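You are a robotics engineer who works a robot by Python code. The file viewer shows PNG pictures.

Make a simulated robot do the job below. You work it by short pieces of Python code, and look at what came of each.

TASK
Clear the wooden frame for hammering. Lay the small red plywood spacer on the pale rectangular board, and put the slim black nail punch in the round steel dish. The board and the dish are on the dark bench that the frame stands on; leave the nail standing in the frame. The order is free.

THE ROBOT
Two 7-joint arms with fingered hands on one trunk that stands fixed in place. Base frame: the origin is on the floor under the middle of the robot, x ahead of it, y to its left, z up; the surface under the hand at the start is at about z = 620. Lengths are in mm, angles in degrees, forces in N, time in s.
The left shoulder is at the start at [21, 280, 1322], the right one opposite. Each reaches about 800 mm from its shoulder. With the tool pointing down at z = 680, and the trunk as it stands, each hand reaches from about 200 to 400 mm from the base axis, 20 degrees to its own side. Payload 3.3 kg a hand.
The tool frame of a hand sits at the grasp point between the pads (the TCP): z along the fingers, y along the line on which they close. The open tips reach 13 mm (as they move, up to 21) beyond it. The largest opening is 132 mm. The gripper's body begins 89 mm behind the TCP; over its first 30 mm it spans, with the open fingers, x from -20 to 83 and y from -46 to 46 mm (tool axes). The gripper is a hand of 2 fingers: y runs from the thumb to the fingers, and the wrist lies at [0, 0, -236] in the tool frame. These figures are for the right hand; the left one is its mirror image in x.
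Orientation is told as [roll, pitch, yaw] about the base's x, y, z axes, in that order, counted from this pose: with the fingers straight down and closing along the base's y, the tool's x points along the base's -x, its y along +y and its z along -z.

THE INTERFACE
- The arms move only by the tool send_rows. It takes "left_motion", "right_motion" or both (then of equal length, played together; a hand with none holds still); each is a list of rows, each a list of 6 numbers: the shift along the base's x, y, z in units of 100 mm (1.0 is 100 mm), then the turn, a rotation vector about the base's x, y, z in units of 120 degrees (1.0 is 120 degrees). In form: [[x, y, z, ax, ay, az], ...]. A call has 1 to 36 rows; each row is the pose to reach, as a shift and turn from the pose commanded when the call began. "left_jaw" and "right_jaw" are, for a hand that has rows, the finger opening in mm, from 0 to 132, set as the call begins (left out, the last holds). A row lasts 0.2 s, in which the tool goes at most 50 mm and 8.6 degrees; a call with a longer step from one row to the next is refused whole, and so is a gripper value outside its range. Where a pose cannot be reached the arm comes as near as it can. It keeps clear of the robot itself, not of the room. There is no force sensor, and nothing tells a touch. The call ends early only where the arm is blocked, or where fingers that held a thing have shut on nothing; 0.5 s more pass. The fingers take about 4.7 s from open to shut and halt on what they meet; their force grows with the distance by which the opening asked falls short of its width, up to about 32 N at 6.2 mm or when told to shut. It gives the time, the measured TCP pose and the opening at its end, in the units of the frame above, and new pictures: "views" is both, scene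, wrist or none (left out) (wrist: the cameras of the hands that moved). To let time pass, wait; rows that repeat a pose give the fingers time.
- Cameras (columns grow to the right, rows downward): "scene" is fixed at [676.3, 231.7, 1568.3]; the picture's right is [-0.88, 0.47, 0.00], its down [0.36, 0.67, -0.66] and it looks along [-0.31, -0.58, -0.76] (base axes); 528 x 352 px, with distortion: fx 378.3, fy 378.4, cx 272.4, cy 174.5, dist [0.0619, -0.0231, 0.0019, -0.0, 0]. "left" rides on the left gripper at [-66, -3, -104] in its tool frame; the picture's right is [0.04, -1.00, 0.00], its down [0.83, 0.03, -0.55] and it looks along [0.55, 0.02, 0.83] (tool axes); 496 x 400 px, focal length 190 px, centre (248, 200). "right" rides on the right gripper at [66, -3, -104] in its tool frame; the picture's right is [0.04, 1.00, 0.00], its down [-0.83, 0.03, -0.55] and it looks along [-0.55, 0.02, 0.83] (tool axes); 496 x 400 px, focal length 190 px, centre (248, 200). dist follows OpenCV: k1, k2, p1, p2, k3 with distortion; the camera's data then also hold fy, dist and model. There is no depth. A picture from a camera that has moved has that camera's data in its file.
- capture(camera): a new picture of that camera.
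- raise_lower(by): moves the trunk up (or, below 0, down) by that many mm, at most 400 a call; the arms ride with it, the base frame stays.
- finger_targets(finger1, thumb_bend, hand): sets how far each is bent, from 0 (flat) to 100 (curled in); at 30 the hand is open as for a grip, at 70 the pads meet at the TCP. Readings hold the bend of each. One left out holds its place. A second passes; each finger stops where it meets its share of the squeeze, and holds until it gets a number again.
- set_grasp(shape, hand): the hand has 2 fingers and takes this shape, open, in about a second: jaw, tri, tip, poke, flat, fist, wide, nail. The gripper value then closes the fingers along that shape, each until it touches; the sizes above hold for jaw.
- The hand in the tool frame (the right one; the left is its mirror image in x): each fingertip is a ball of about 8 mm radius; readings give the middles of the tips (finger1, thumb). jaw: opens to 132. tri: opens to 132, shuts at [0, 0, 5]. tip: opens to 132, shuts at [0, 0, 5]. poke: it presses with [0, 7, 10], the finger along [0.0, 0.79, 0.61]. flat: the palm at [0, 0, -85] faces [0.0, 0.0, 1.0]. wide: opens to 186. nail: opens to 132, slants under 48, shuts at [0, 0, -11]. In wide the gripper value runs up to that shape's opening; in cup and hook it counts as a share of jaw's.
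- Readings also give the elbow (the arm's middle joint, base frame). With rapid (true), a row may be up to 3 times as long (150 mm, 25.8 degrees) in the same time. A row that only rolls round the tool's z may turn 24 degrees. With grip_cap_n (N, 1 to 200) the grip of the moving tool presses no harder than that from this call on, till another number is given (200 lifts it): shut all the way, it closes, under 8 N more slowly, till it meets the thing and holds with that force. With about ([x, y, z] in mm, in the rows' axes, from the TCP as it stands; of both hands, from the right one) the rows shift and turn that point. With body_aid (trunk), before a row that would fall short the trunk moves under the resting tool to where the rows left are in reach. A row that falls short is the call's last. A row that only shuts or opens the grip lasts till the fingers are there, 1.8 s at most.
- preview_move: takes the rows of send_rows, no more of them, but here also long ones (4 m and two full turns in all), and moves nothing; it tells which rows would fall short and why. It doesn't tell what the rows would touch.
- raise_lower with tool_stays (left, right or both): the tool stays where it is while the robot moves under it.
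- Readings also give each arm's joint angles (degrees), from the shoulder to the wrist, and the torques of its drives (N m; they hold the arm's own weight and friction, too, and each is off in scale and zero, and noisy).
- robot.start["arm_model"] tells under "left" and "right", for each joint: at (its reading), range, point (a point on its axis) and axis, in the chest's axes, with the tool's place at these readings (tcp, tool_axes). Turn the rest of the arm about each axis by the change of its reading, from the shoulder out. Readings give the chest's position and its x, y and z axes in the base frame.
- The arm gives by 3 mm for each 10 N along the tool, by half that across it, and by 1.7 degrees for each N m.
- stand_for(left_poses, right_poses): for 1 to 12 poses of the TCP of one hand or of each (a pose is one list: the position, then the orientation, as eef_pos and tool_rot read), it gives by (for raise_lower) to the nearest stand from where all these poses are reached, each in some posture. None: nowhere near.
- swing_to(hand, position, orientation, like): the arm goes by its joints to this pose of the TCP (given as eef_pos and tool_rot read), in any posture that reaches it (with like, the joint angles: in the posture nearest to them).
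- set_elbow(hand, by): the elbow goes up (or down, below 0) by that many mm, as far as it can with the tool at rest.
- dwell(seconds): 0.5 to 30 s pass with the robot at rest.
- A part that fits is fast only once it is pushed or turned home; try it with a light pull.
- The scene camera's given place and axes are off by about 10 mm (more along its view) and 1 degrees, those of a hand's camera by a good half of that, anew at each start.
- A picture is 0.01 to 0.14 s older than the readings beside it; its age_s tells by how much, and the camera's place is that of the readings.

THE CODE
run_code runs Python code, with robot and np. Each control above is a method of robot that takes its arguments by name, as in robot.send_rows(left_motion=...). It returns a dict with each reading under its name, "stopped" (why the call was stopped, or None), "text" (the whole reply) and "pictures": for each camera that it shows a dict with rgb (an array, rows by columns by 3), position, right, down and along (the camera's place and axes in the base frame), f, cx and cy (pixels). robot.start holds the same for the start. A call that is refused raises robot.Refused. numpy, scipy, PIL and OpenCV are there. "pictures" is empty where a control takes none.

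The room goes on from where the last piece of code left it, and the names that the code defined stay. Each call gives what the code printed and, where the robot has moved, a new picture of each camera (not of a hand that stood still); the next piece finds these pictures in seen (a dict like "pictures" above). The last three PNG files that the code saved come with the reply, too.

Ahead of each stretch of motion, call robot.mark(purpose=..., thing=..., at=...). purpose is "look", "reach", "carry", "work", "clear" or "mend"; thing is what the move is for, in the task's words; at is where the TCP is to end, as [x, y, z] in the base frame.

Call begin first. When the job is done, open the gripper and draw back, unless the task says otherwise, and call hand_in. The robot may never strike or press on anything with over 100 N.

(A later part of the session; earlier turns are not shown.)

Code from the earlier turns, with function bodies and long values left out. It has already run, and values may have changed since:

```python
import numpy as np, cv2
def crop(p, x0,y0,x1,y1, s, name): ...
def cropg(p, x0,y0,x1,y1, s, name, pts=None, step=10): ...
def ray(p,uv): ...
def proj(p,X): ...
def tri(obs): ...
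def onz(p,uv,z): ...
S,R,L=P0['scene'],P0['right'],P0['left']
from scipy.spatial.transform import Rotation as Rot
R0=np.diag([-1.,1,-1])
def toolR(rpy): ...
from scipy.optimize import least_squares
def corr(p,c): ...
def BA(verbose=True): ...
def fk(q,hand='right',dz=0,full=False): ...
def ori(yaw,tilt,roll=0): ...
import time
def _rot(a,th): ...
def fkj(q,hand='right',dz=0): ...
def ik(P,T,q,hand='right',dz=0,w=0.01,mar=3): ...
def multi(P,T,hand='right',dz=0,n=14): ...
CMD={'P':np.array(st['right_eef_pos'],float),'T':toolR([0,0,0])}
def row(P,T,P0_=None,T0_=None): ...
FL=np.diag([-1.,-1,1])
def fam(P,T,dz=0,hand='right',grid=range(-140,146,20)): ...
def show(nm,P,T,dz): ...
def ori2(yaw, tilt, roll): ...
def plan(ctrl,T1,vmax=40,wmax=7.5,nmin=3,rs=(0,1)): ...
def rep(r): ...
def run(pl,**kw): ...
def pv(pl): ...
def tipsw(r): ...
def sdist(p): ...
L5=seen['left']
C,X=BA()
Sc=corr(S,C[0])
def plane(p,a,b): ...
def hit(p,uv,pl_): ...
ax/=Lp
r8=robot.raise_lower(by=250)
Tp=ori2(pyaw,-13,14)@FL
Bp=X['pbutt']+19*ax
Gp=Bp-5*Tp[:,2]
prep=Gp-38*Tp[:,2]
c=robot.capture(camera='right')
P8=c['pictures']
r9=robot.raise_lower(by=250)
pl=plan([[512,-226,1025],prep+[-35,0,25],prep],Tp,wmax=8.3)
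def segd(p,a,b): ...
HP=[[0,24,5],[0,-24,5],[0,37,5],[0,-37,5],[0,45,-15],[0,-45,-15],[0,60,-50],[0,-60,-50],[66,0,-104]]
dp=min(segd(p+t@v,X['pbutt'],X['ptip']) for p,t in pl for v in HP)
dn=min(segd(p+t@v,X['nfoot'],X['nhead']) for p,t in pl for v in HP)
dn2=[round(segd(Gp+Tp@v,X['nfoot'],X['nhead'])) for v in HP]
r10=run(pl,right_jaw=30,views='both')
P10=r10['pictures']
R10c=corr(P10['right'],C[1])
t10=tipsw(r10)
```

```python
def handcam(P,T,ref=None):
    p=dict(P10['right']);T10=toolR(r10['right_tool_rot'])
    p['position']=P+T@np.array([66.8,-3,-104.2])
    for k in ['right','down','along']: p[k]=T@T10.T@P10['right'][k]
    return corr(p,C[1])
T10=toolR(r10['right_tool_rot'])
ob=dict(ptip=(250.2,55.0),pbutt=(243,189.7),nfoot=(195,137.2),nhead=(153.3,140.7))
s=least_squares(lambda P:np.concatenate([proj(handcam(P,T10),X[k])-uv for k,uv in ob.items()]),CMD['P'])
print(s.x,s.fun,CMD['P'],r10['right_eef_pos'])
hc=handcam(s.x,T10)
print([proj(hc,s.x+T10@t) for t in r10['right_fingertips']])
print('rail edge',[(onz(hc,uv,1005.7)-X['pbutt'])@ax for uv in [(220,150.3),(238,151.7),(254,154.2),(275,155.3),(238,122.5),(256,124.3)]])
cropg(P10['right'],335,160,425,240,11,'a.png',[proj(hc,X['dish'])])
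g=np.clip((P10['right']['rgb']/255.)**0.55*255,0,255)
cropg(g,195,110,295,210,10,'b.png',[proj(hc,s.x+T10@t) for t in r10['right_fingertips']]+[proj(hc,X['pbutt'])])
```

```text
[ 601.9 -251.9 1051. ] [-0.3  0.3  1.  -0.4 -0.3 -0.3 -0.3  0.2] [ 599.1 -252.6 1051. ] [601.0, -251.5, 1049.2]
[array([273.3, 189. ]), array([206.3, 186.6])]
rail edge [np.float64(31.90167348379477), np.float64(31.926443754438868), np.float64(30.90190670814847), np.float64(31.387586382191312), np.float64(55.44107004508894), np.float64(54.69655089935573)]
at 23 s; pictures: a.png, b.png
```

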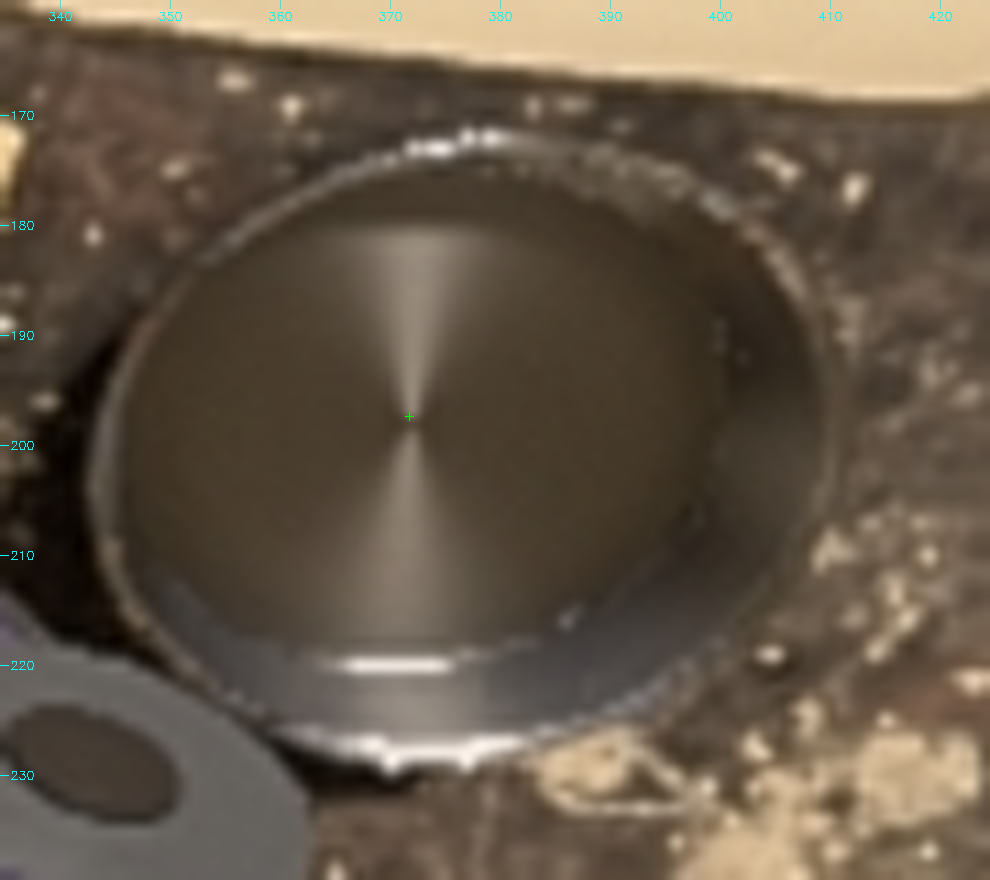

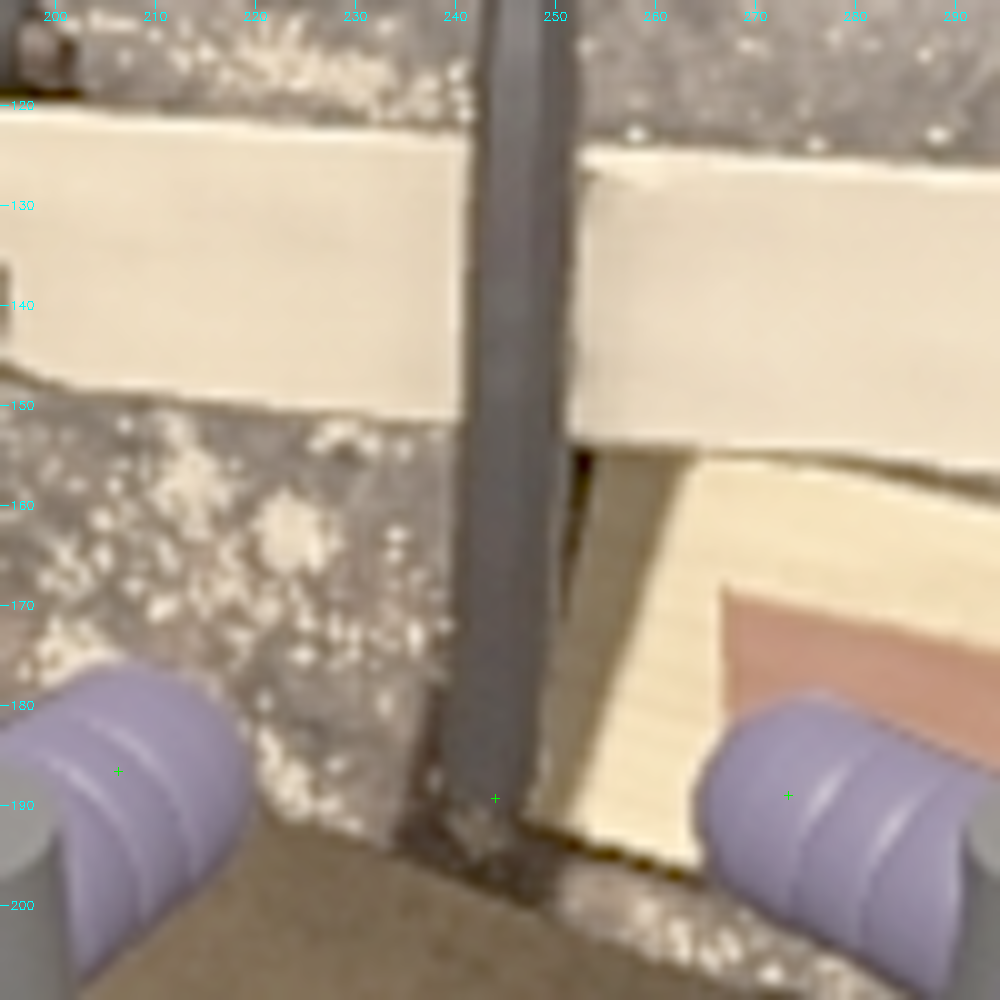

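```python
off=np.array([2.0,-0.4,-0.8])
Bp=X['pbutt']+19.5*ax
Gp=Bp-4.6*Tp[:,2]-off
robot.mark(purpose='reach',thing='black nail punch',at=Gp.tolist())
r11=run(plan([Gp],Tp,vmax=14),right_jaw=22,views='both');P11=r11['pictures']
T11=toolR(r11['right_tool_rot']);hc=handcam(Gp+s.x-prep,T11);t11=tipsw(r11)
cropg(P11['right'],150,30,350,250,5,'a.png',[proj(hc,X[k]) for k in X if k[0] in 'pn']+[proj(hc,Bp)],step=20)
cropg(P11['scene'],125,140,235,230,10,'b.png',[proj(Sc,t) for t in t11])
print(t11,Bp,r10['right_joint torques'],r11['right_joint torques'])
```

```text
stopped None t 24.9 pos [609.5, -248.9, 1013.3] cmd [ 609.8 -250.2 1015.5] rot [-14.7, 12.6, 141.2] w 21.6 tips [[-0.4, 18.4, 5.8], [0.6, -19.3, 5.3]] q [97.7, -15.0, 124.4, 44.9, 56.6, 13.7, -0.4] elbow [306.2, -229.2, 1345.5] chest [6.3, -1.3, 1320.9]
[array([ 600.7, -262.8, 1003.2]), array([ 622.5, -233.7, 1013.2])] [ 613.3 -250.4 1010.4] [24.45, -0.51, -4.69, -1.81, -0.19, -0.2, 0.0] [24.5, -0.69, -3.96, -1.75, -0.17, -0.2, 0.01]
at 25 s; pictures: scene, right, a.png, b.png
```

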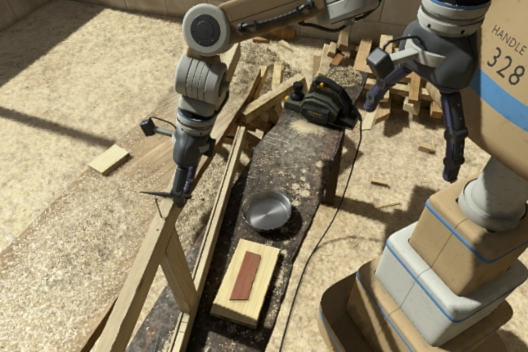

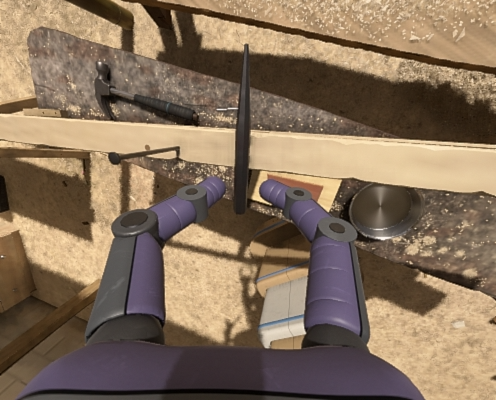

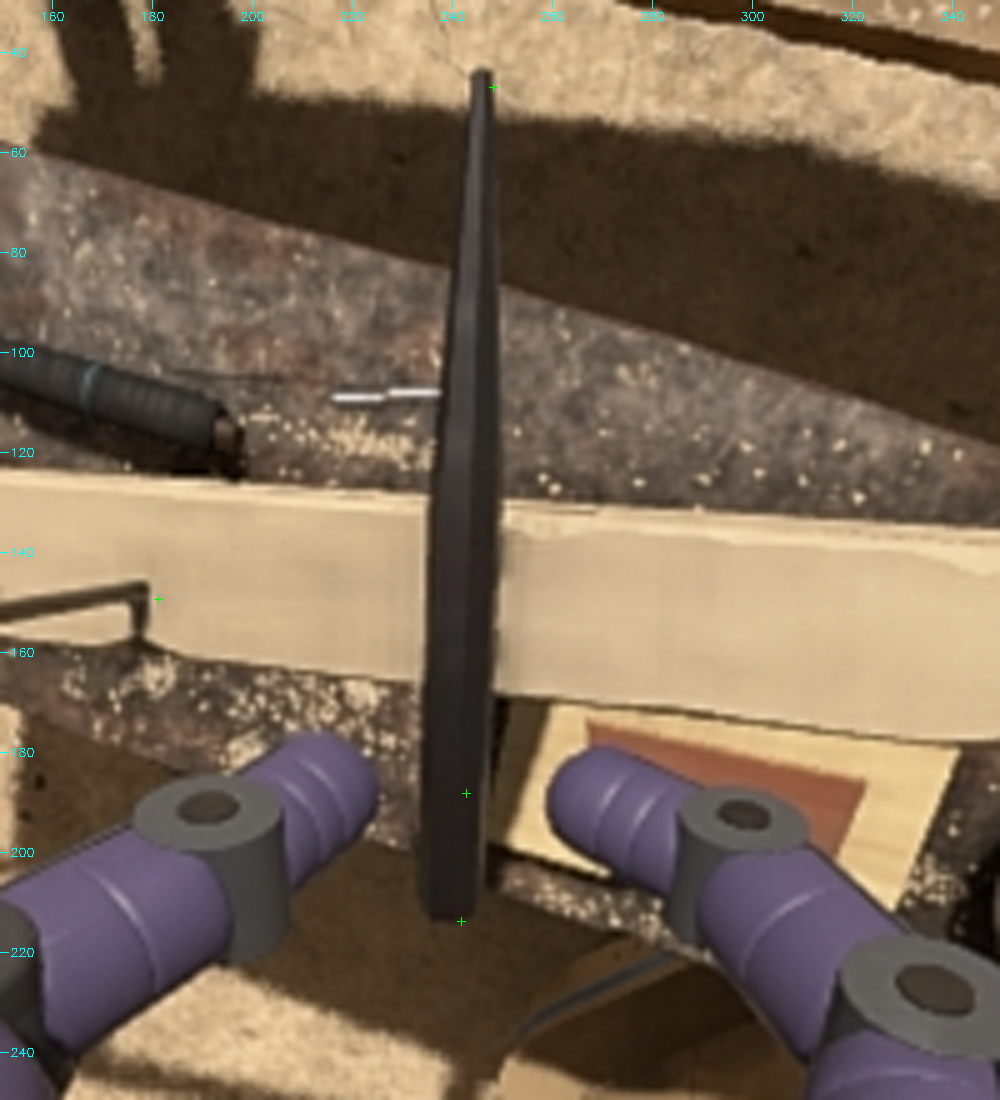

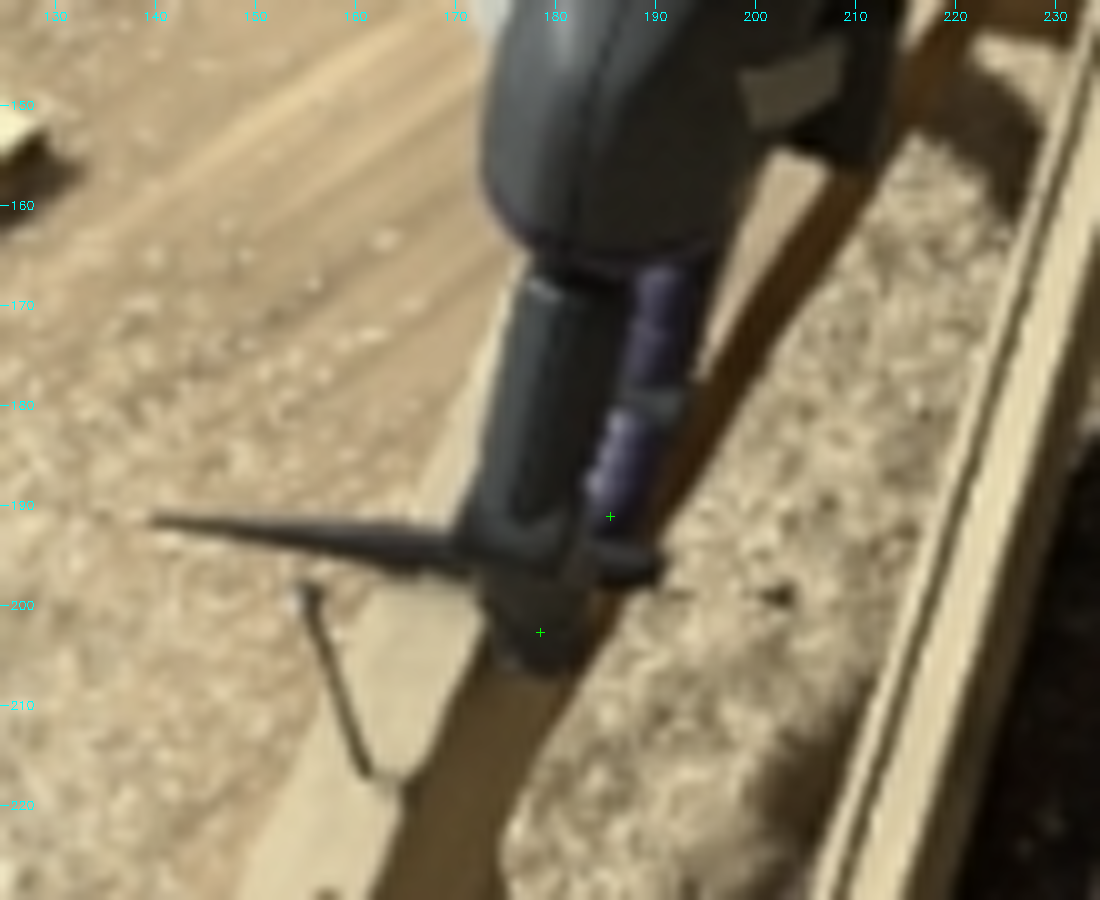

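```python
ob=dict(ptip=(245.8,43.7),pbutt=(239.8,212.0),nfoot=(179,147),nhead=(114.3,158.3))
s11=least_squares(lambda P:np.concatenate([proj(handcam(P,T11),X[k])-uv for k,uv in ob.items()]),CMD['P'])
print(s11.x,s11.fun,'punch point in tool',T11.T@(Bp-s11.x))
hc=handcam(s11.x,T11)
cropg(P11['right'],100,130,280,225,7,'a.png',[proj(hc,X[k]) for k in ob])
# dish rim
h10=handcam(s.x,T10)
rim=[(h10,[(377,172.3),(360,177),(343,203),(350,220),(373,228.5),(400,218),(410,198),(403,180.5)]),(Sc,[(240.8,209),(245,220),(268,229.3),(290.8,208),(283,195),(247,199)]),(corr(R,C[1]),[(263,57.3),(289,87),(283,69),(235,92),(239,109),(259,119.3)])]
def rr(x): return [np.linalg.norm(onz(p,uv,x[2])[:2]-x[:2])-x[3] for p,u in rim for uv in u]
sr=least_squares(rr,[370,-381,655,73]);print('rim',sr.x,np.round(sr.fun,1))
print('floor r',[np.linalg.norm(onz(h10,uv,630)[:2]-X['dish'][:2]) for uv in [(372,180.3),(370,219.5),(400,195)]], tri([(h10,(371.8,197.6)),(Sc,(266.2,214)),(corr(R,C[1]),(260.9,90.9)),(corr(L5,C[2]),(417.7,92.8))]))
```

```text
[ 610.6 -249.8 1015.3] [-0.  -0.   0.  -0.2  0.1  0.2 -0.1  0. ] punch point in tool [1.3 0.2 5.4]
rim [ 368.4 -380.3  657.1   73.7] [ 0.1  1.2 -0.2  1.2  2.   0.  -1.2 -0.5  2.7 -0.3 -1.3  0.1  0.4 -3.
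  0.  -0.5 -1.5 -0.6  3.4 -2. ]
floor r [np.float64(46.46593153327365), np.float64(63.74029086351127), np.float64(62.58876128950554)] (array([ 368.8, -381.2,  629.7]), [0.1, 0.6, 0.7, 0.7])
at 25 s; pictures: a.png
```

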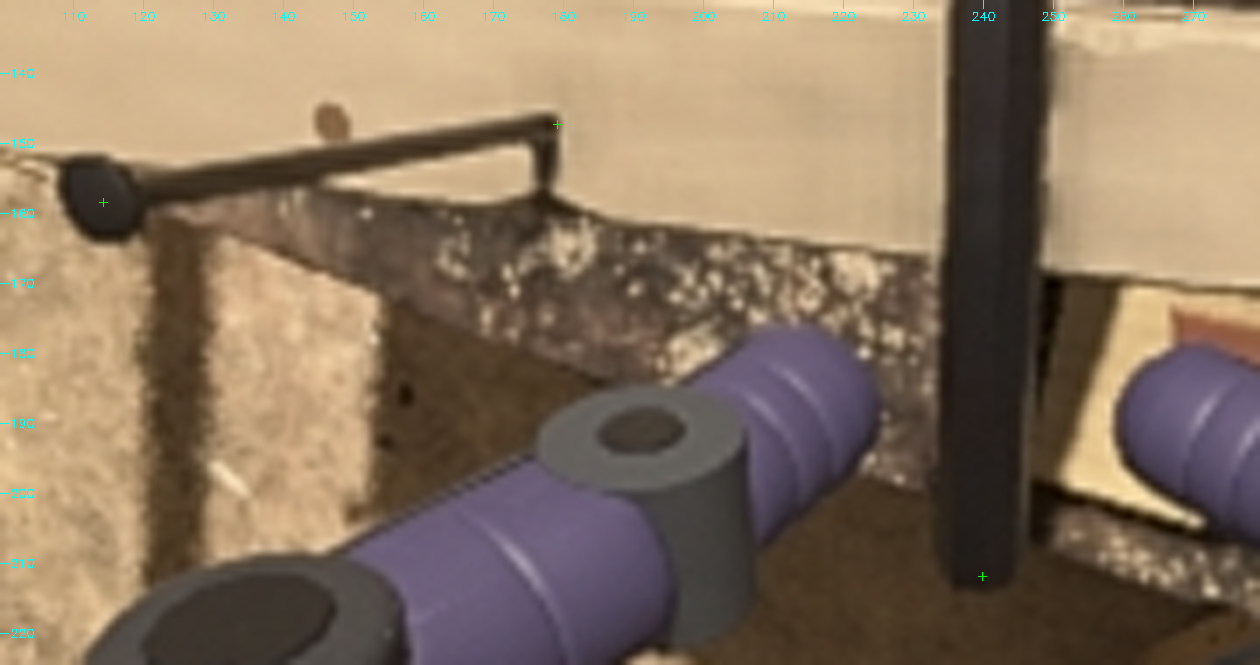

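```python
r12=run([(Gp,Tp)],right_jaw=0,grip_cap_n=24,views='both');P12=r12['pictures']
cropg(P12['right'],150,30,350,250,5,'a.png',[ob['ptip'],ob['pbutt']],step=20)
cropg(P12['scene'],125,140,235,230,10,'b.png')
D=np.array([368.7,-381,630.])
def dishpose(yaw,roll,tilt=-13,h=0):
    T=ori2(yaw,tilt,roll)@FL;a=np.array([np.cos(np.radians(yaw)),np.sin(np.radians(yaw)),0])
    return D-31*a+[0,0,10+h]-5.4*T[:,2],T
for yaw,roll in [(-36,14),(-36,0),(-15,14),(0,14),(0,0),(20,0)]:
    e,T=dishpose(yaw,roll,h=300)
    pl=plan([Gp+[0,0,50],[540,-245,1065],[400,-300,1020],e],T,vmax=36)
    print(yaw,roll,e,len(pl));pv(pl+[(e-[0,0,60],T)])
```

```text
stopped None t 26.4 pos [609.6, -249.3, 1013.4] cmd [ 609.8 -250.2 1015.5] rot [-14.7, 12.6, 141.1] w 3.3 tips [[-0.7, 4.2, 3.1], [-0.3, -5.3, 1.0]] q [97.7, -15.0, 124.4, 44.8, 56.6, 13.7, -0.4] elbow [308.5, -228.3, 1344.3] chest [6.3, -1.3, 1320.9]
-36 14 [ 341.9 -363.1  945.1] 16
right hand would fall short: row 7, 9, 10, 11, 12, 13, 14, 15 (row 7: joint 5, 6 at its end (1 is at the shoulder); short by 20.0 mm and 0.0 degrees; another posture of the arm reaches the last pose; with body_aid the robot looks for a place from which the rows are in reach)
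right fingertips at the last pose, as now bent (base frame): [[340.0, -367.0, 877.0], [347.0, -357.0, 880.0]]
-36 0 [ 342.6 -362.1  945.3] 15
right hand would fall short: row 6, 8, 9, 10, 11, 12, 13, 14, 15, 16 (row 6: joint 5, 6 at its end (1 is at the shoulder); short by 6.0 mm and 0.0 degrees; another posture of the arm reaches the last pose; with body_aid the robot looks for a place from which the rows are in reach)
right fingertips at the last pose, as now bent (base frame): [[340.0, -367.0, 878.0], [347.0, -357.0, 879.0]]
-15 14 [ 337.3 -373.9  945.1] 16
right hand would fall short: row 9, 10, 11, 12, 13, 14, 15, 16 (row 9: joint 6 at its end (1 is at the shoulder); short by 21.0 mm and 1.0 degrees; another posture of the arm reaches the last pose; with body_aid the robot looks for a place from which the rows are in reach)
right fingertips at the last pose, as now bent (base frame): [[337.0, -378.0, 877.0], [340.0, -367.0, 880.0]]
0 14 [ 336.5 -382.3  945.1] 16
right hand would fall short: row 9, 10, 11, 12, 13, 14, 15, 16, 17 (row 9: joint 6 at its end (1 is at the shoulder); short by 29.0 mm and 3.0 degrees; another posture of the arm reaches the last pose; with body_aid the robot looks for a place from which the rows are in reach)
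right fingertips at the last pose, as now bent (base frame): [[338.0, -386.0, 877.0], [337.0, -375.0, 880.0]]
0 0 [ 336.5 -381.   945.3] 16
right hand would fall short: row 7, 8, 9, 10, 11, 12, 13, 14, 15, 16, 17 (row 7: joint 5, 6 at its end (1 is at the shoulder); short by 21.0 mm and 3.0 degrees; another posture of the arm reaches the last pose; with body_aid the robot looks for a place from which the rows are in reach)
right fingertips at the last pose, as now bent (base frame): [[338.0, -386.0, 878.0], [337.0, -374.0, 879.0]]
20 0 [ 338.4 -392.   945.3] 16
right hand would fall short: row 8, 9, 10, 11, 12, 13, 14, 15, 16, 17 (row 8: joint 6 at its end (1 is at the shoulder); short by 4.0 mm and 1.0 degrees; another posture of the arm reaches the last pose; with body_aid the robot looks for a place from which the rows are in reach)
right fingertips at the last pose, as now bent (base frame): [[341.0, -397.0, 878.0], [337.0, -385.0, 879.0]]
at 27 s; pictures: scene, right, a.png, b.png
```

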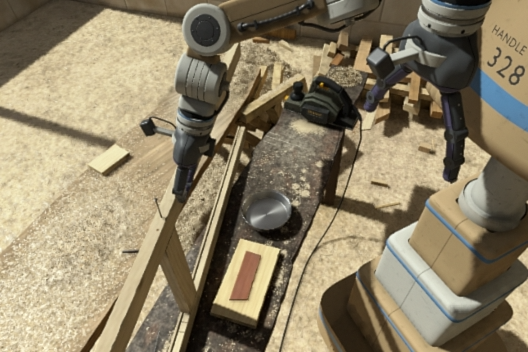

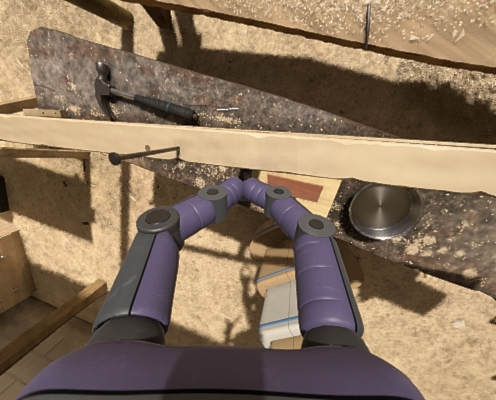

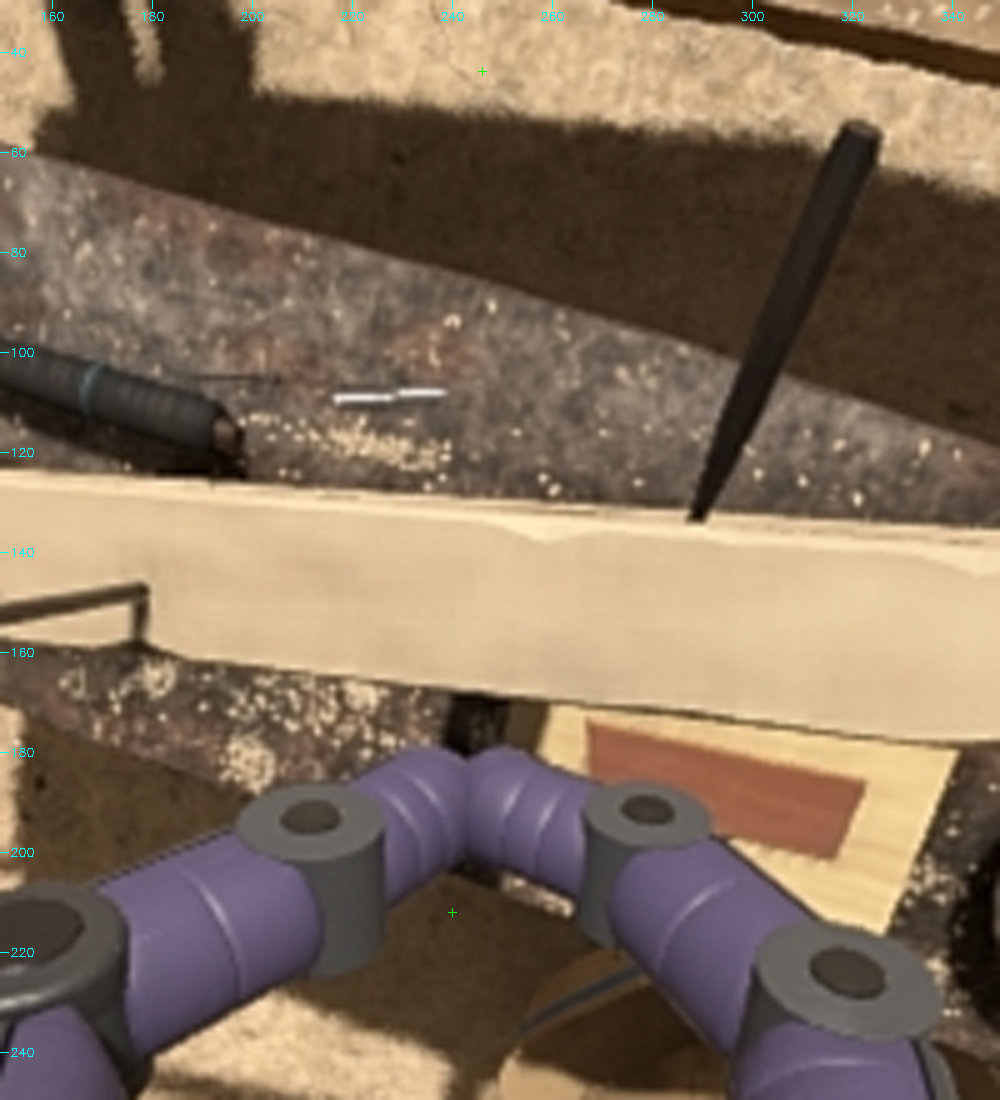

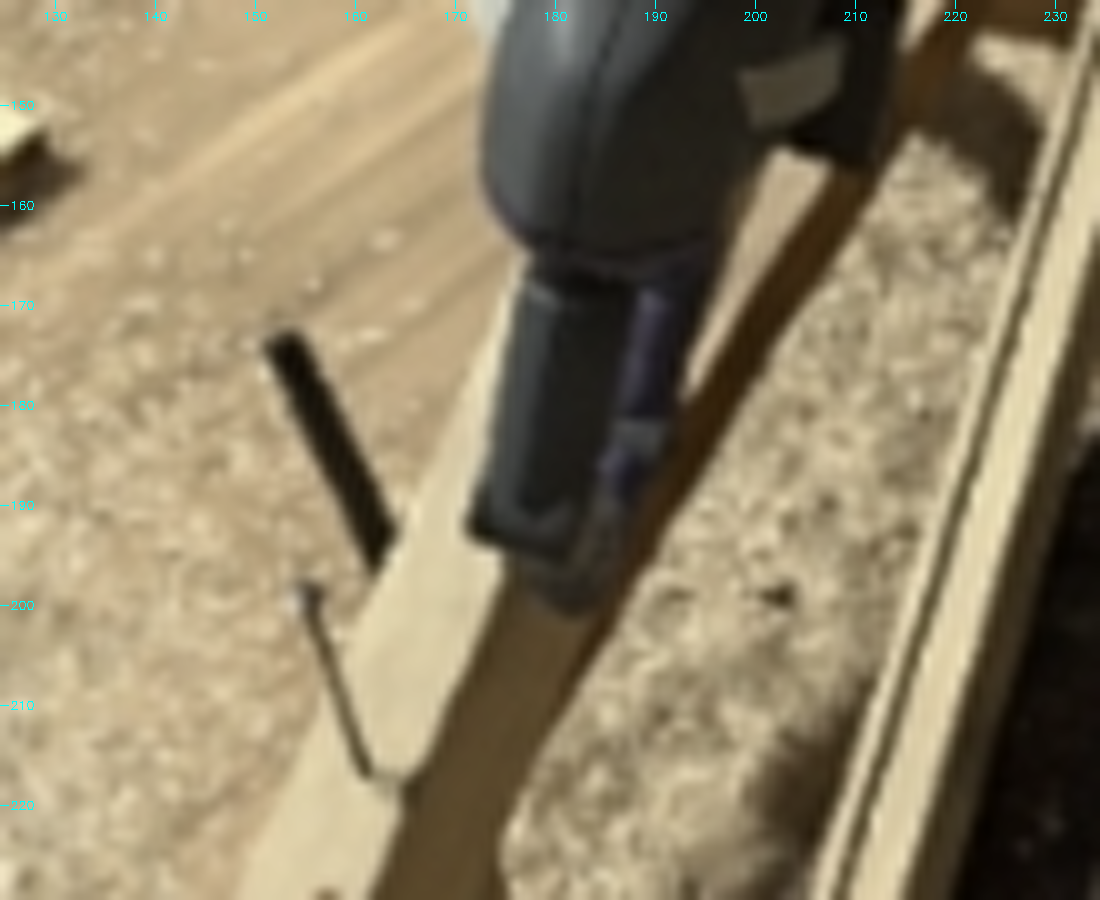

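```python
A13=dict(seen)
P13={k:robot.capture(camera=k)['pictures'][k] for k in ['right','scene','left']}
cropg(P13['right'],0,0,496,300,3,'a.png',step=20)
cropg(P13['scene'],0,100,300,352,5,'b.png',step=20)
cropg(A13['right'],300,0,450,100,6,'c.png',step=20)
```

```text
at 27 s; pictures: a.png, b.png, c.png
```

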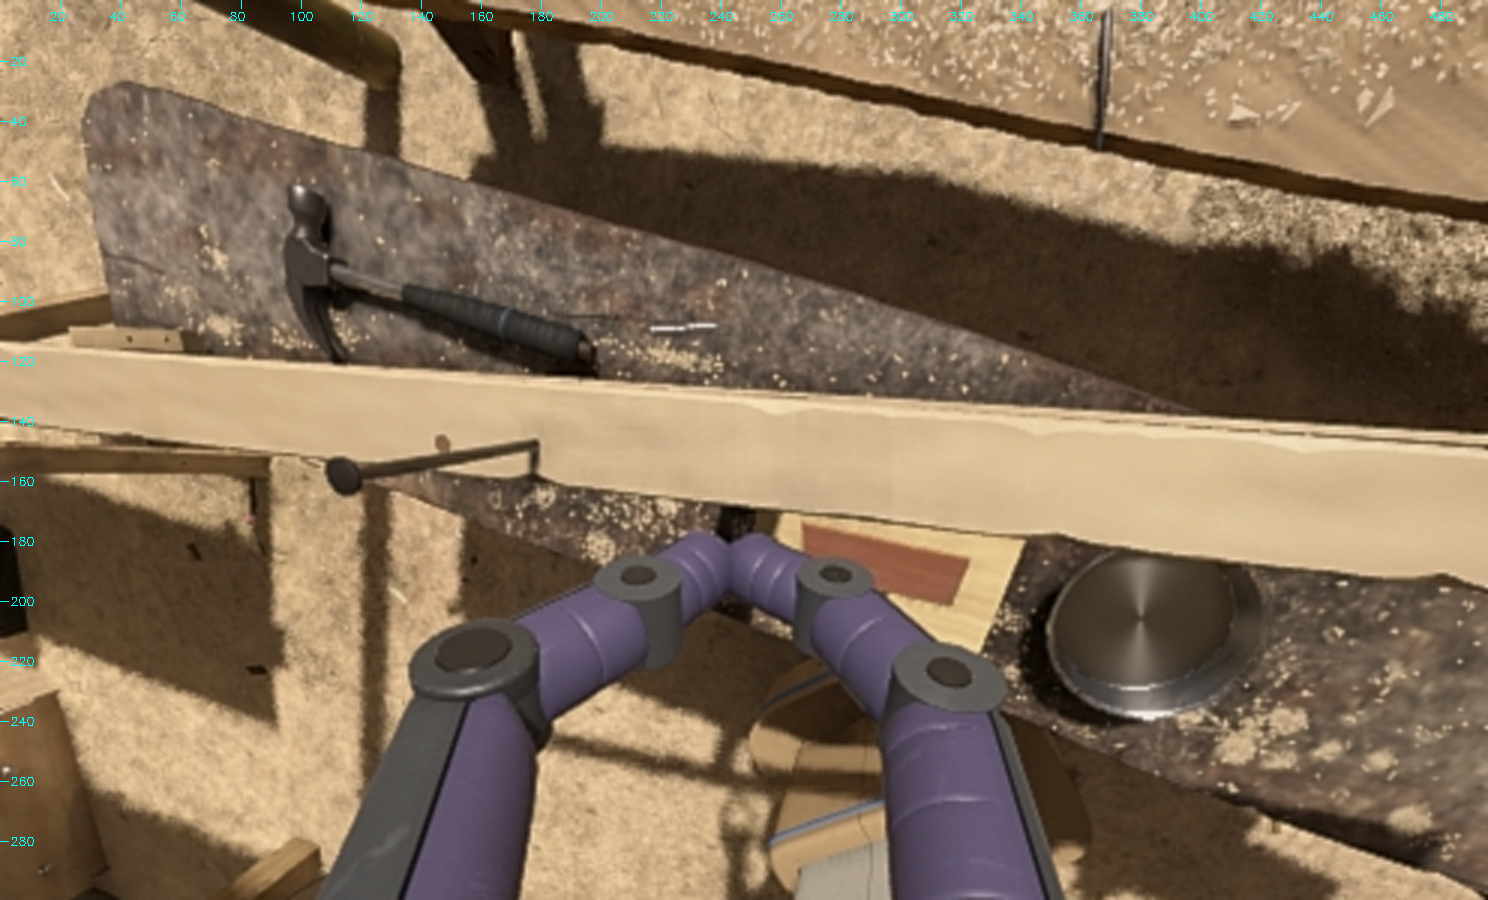

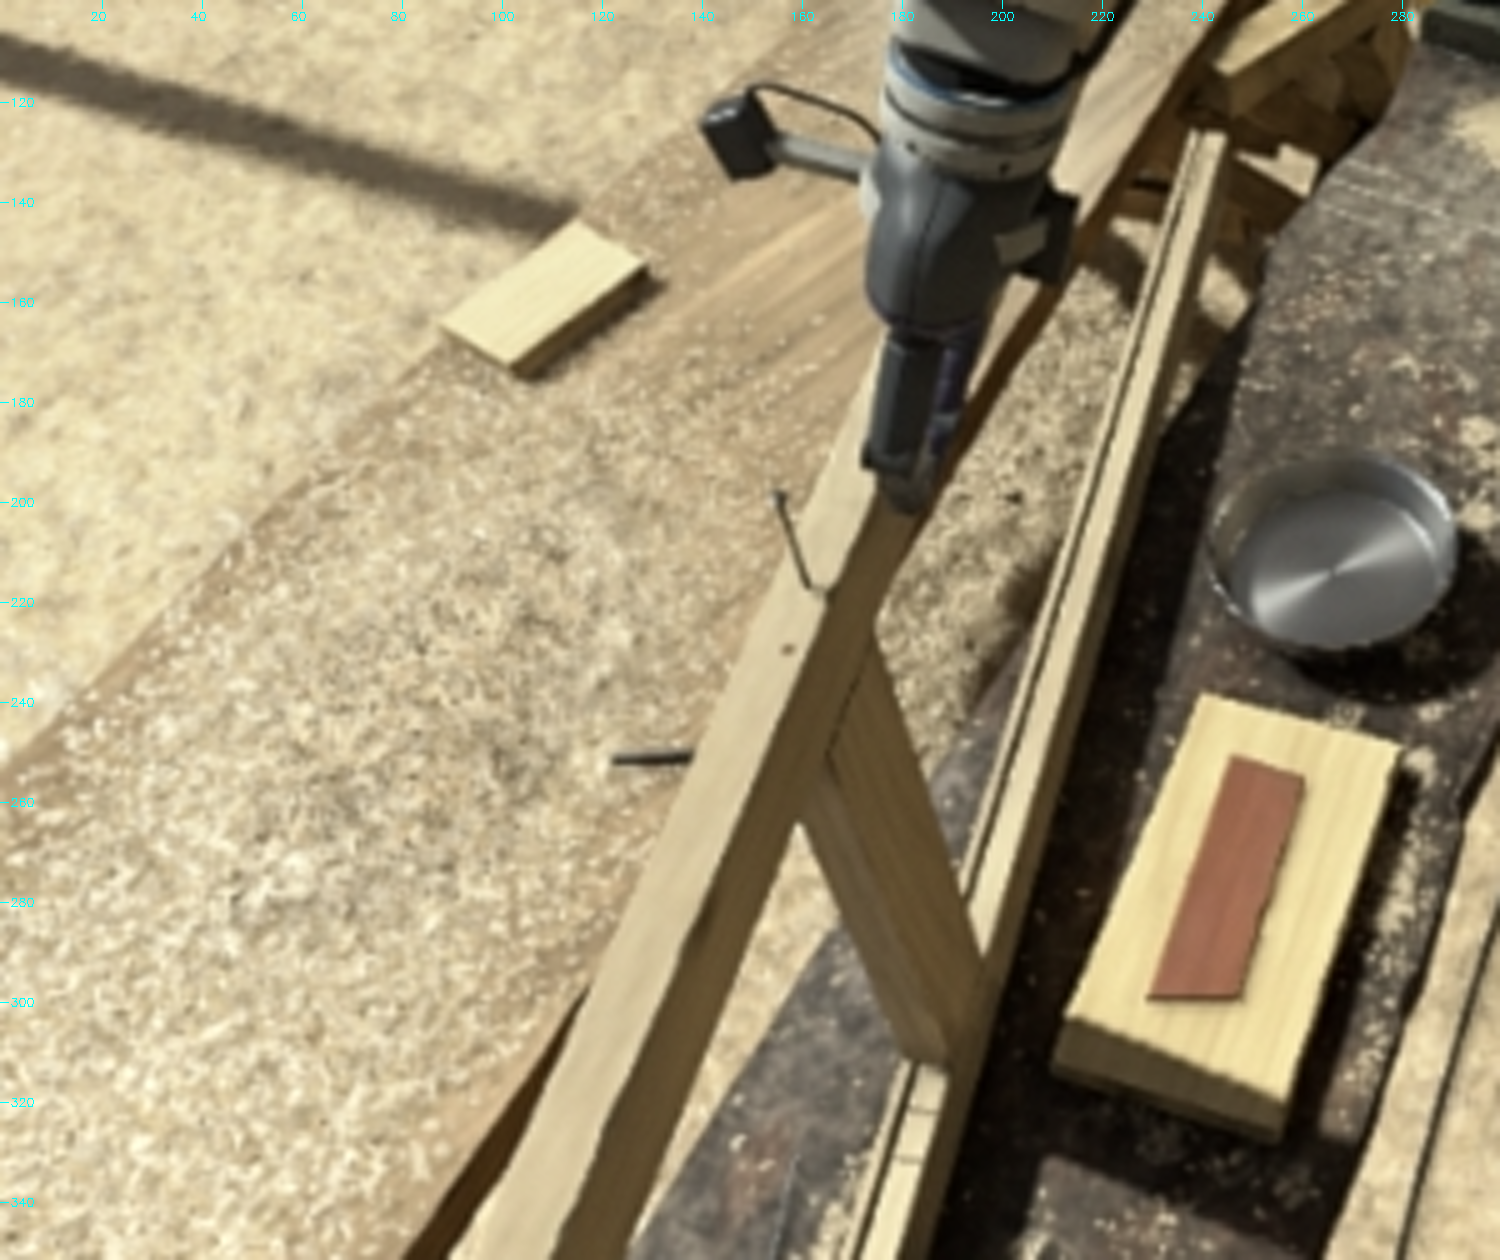

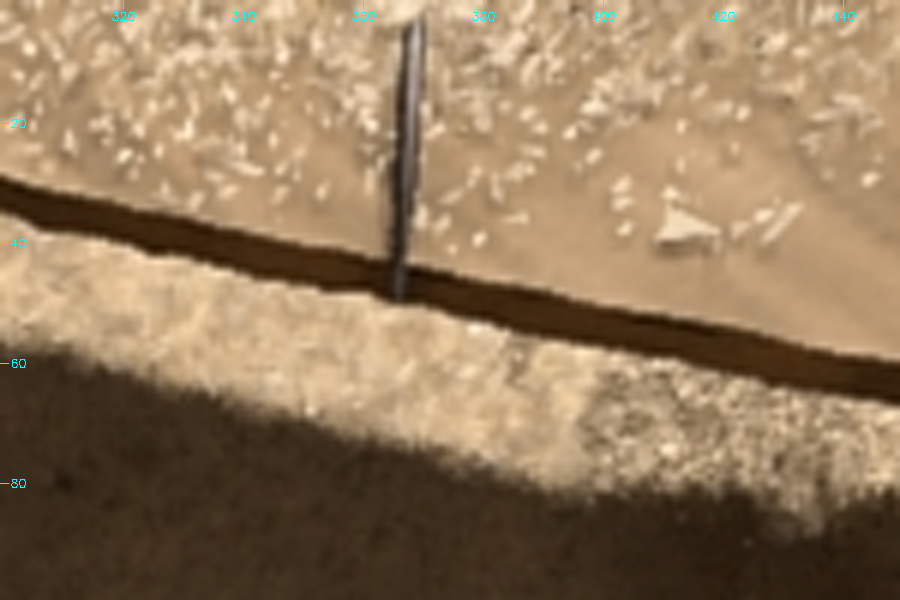

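```python
hc=handcam(s11.x,T11)
b,res=tri([(Sc,(122,251.7)),(hc,(368.3,3))]);print('butt',b,res)
tp=onz(hc,(365.8,49.5),b[2]);print('tip',tp,np.linalg.norm(tp-b))
print('edge',[onz(hc,uv,b[2]-4) for uv in [(300,29),(366,43.5),(449,60)]])
print('dist from shoulder (horizontal)',np.linalg.norm((tp-[21,-281,0])[:2]),np.linalg.norm((b-[21,-281,0])[:2]),sdist(tp),sdist(b))
m=(tp+b)/2
for P in [tp,m]:
  for tilt in [-45,-60,-75,-85]:
    print(P,tilt,robot.stand_for(right_poses=[[*map(float,P),0,tilt,-20]])['text'])
cropg(P13['scene'],105,235,165,275,16,'a.png',[proj(Sc,b),proj(Sc,tp)])
cropg(P13['right'],340,0,400,60,16,'b.png',[proj(hc,b),proj(hc,tp)])
```

```text
butt [ 802.2 -582.6  461.1] [1.3, 1.3]
tip [ 712.3 -539.7  461.1] 99.59848487695575
edge [array([ 860.7, -426.8,  457.1]), array([ 725.2, -546.7,  457.1]), array([ 575. , -684. ,  457.1])]
dist from shoulder (horizontal) 738.1341127828816 837.4006704810013 -228.469240138209 -326.2640128159758
[ 712.3 -539.7  461.1] -45 by: -600.0
[ 712.3 -539.7  461.1] -60 by: -600.0
[ 712.3 -539.7  461.1] -75 by: -600.0
[ 712.3 -539.7  461.1] -85 by: -600.0
[ 757.2 -561.2  461.1] -45 by: None
[ 757.2 -561.2  461.1] -60 by: -600.0
[ 757.2 -561.2  461.1] -75 by: -600.0
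[ 757.2 -561.2  461.1] -85 by: -600.0
at 27 s; pictures: scene, a.png, b.png
```

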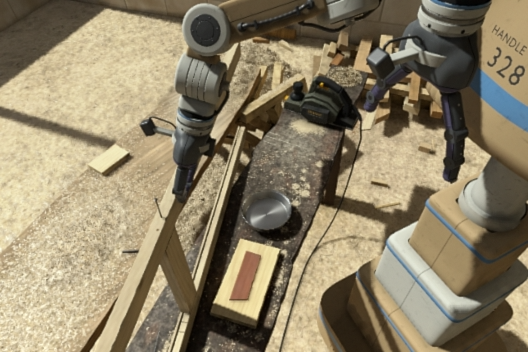

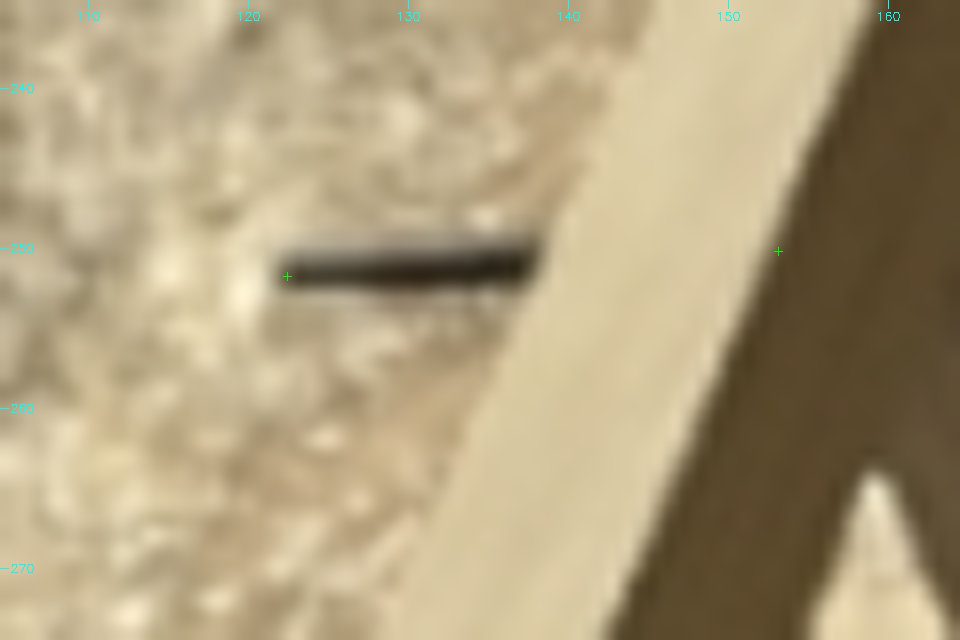

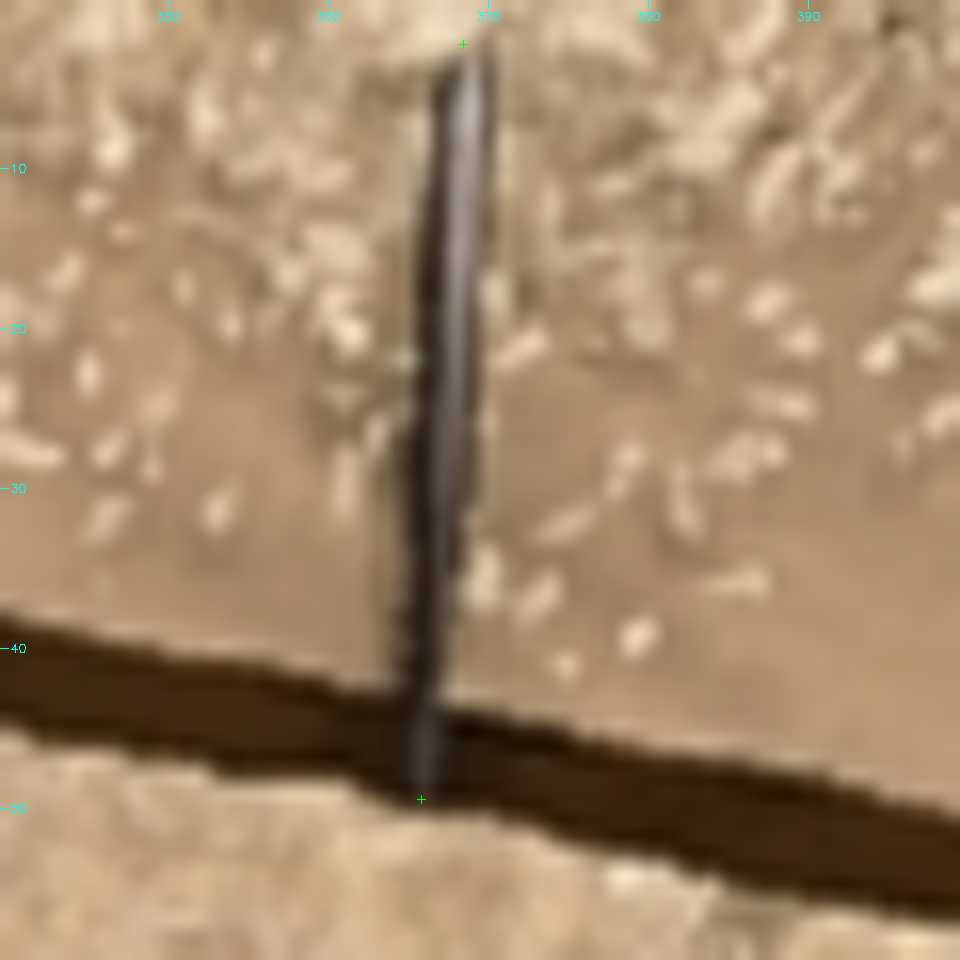

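```python
def sf(P,rpy):
    return robot.stand_for(right_poses=[[*map(float,P),*map(float,rpy)]])['by']
t0=time.time()
for z in [1321,1071,920,820,720,620]:
    lo,hi=700,1100;by=None
    for i in range(7):
        mid=(lo+hi)/2;r=sf([mid,-281,z],[0,-89,0])
        if r is None: hi=mid
        else: lo=mid;by=r
    print(z,lo,by,round(time.time()-t0))
```

```text
1321 793.75 0.0 1
1071 809.375 -300.0 2
920 840.625 -500.0 3
820 865.625 -600.0 3
720 878.125 -600.0 4
620 871.875 -600.0 5
at 27 s; pictures: scene
```

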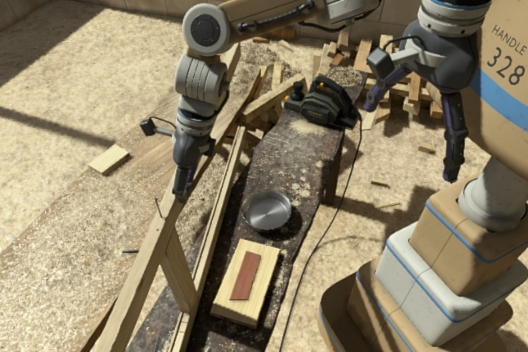

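```python
cropg(S,215,20,385,150,7,'a.png')
cropg(R,90,20,330,215,5,'b.png',step=20)
cropg(L,350,0,496,230,5,'c.png',step=20)
```

```text
at 27 s; pictures: a.png, b.png, c.png
```

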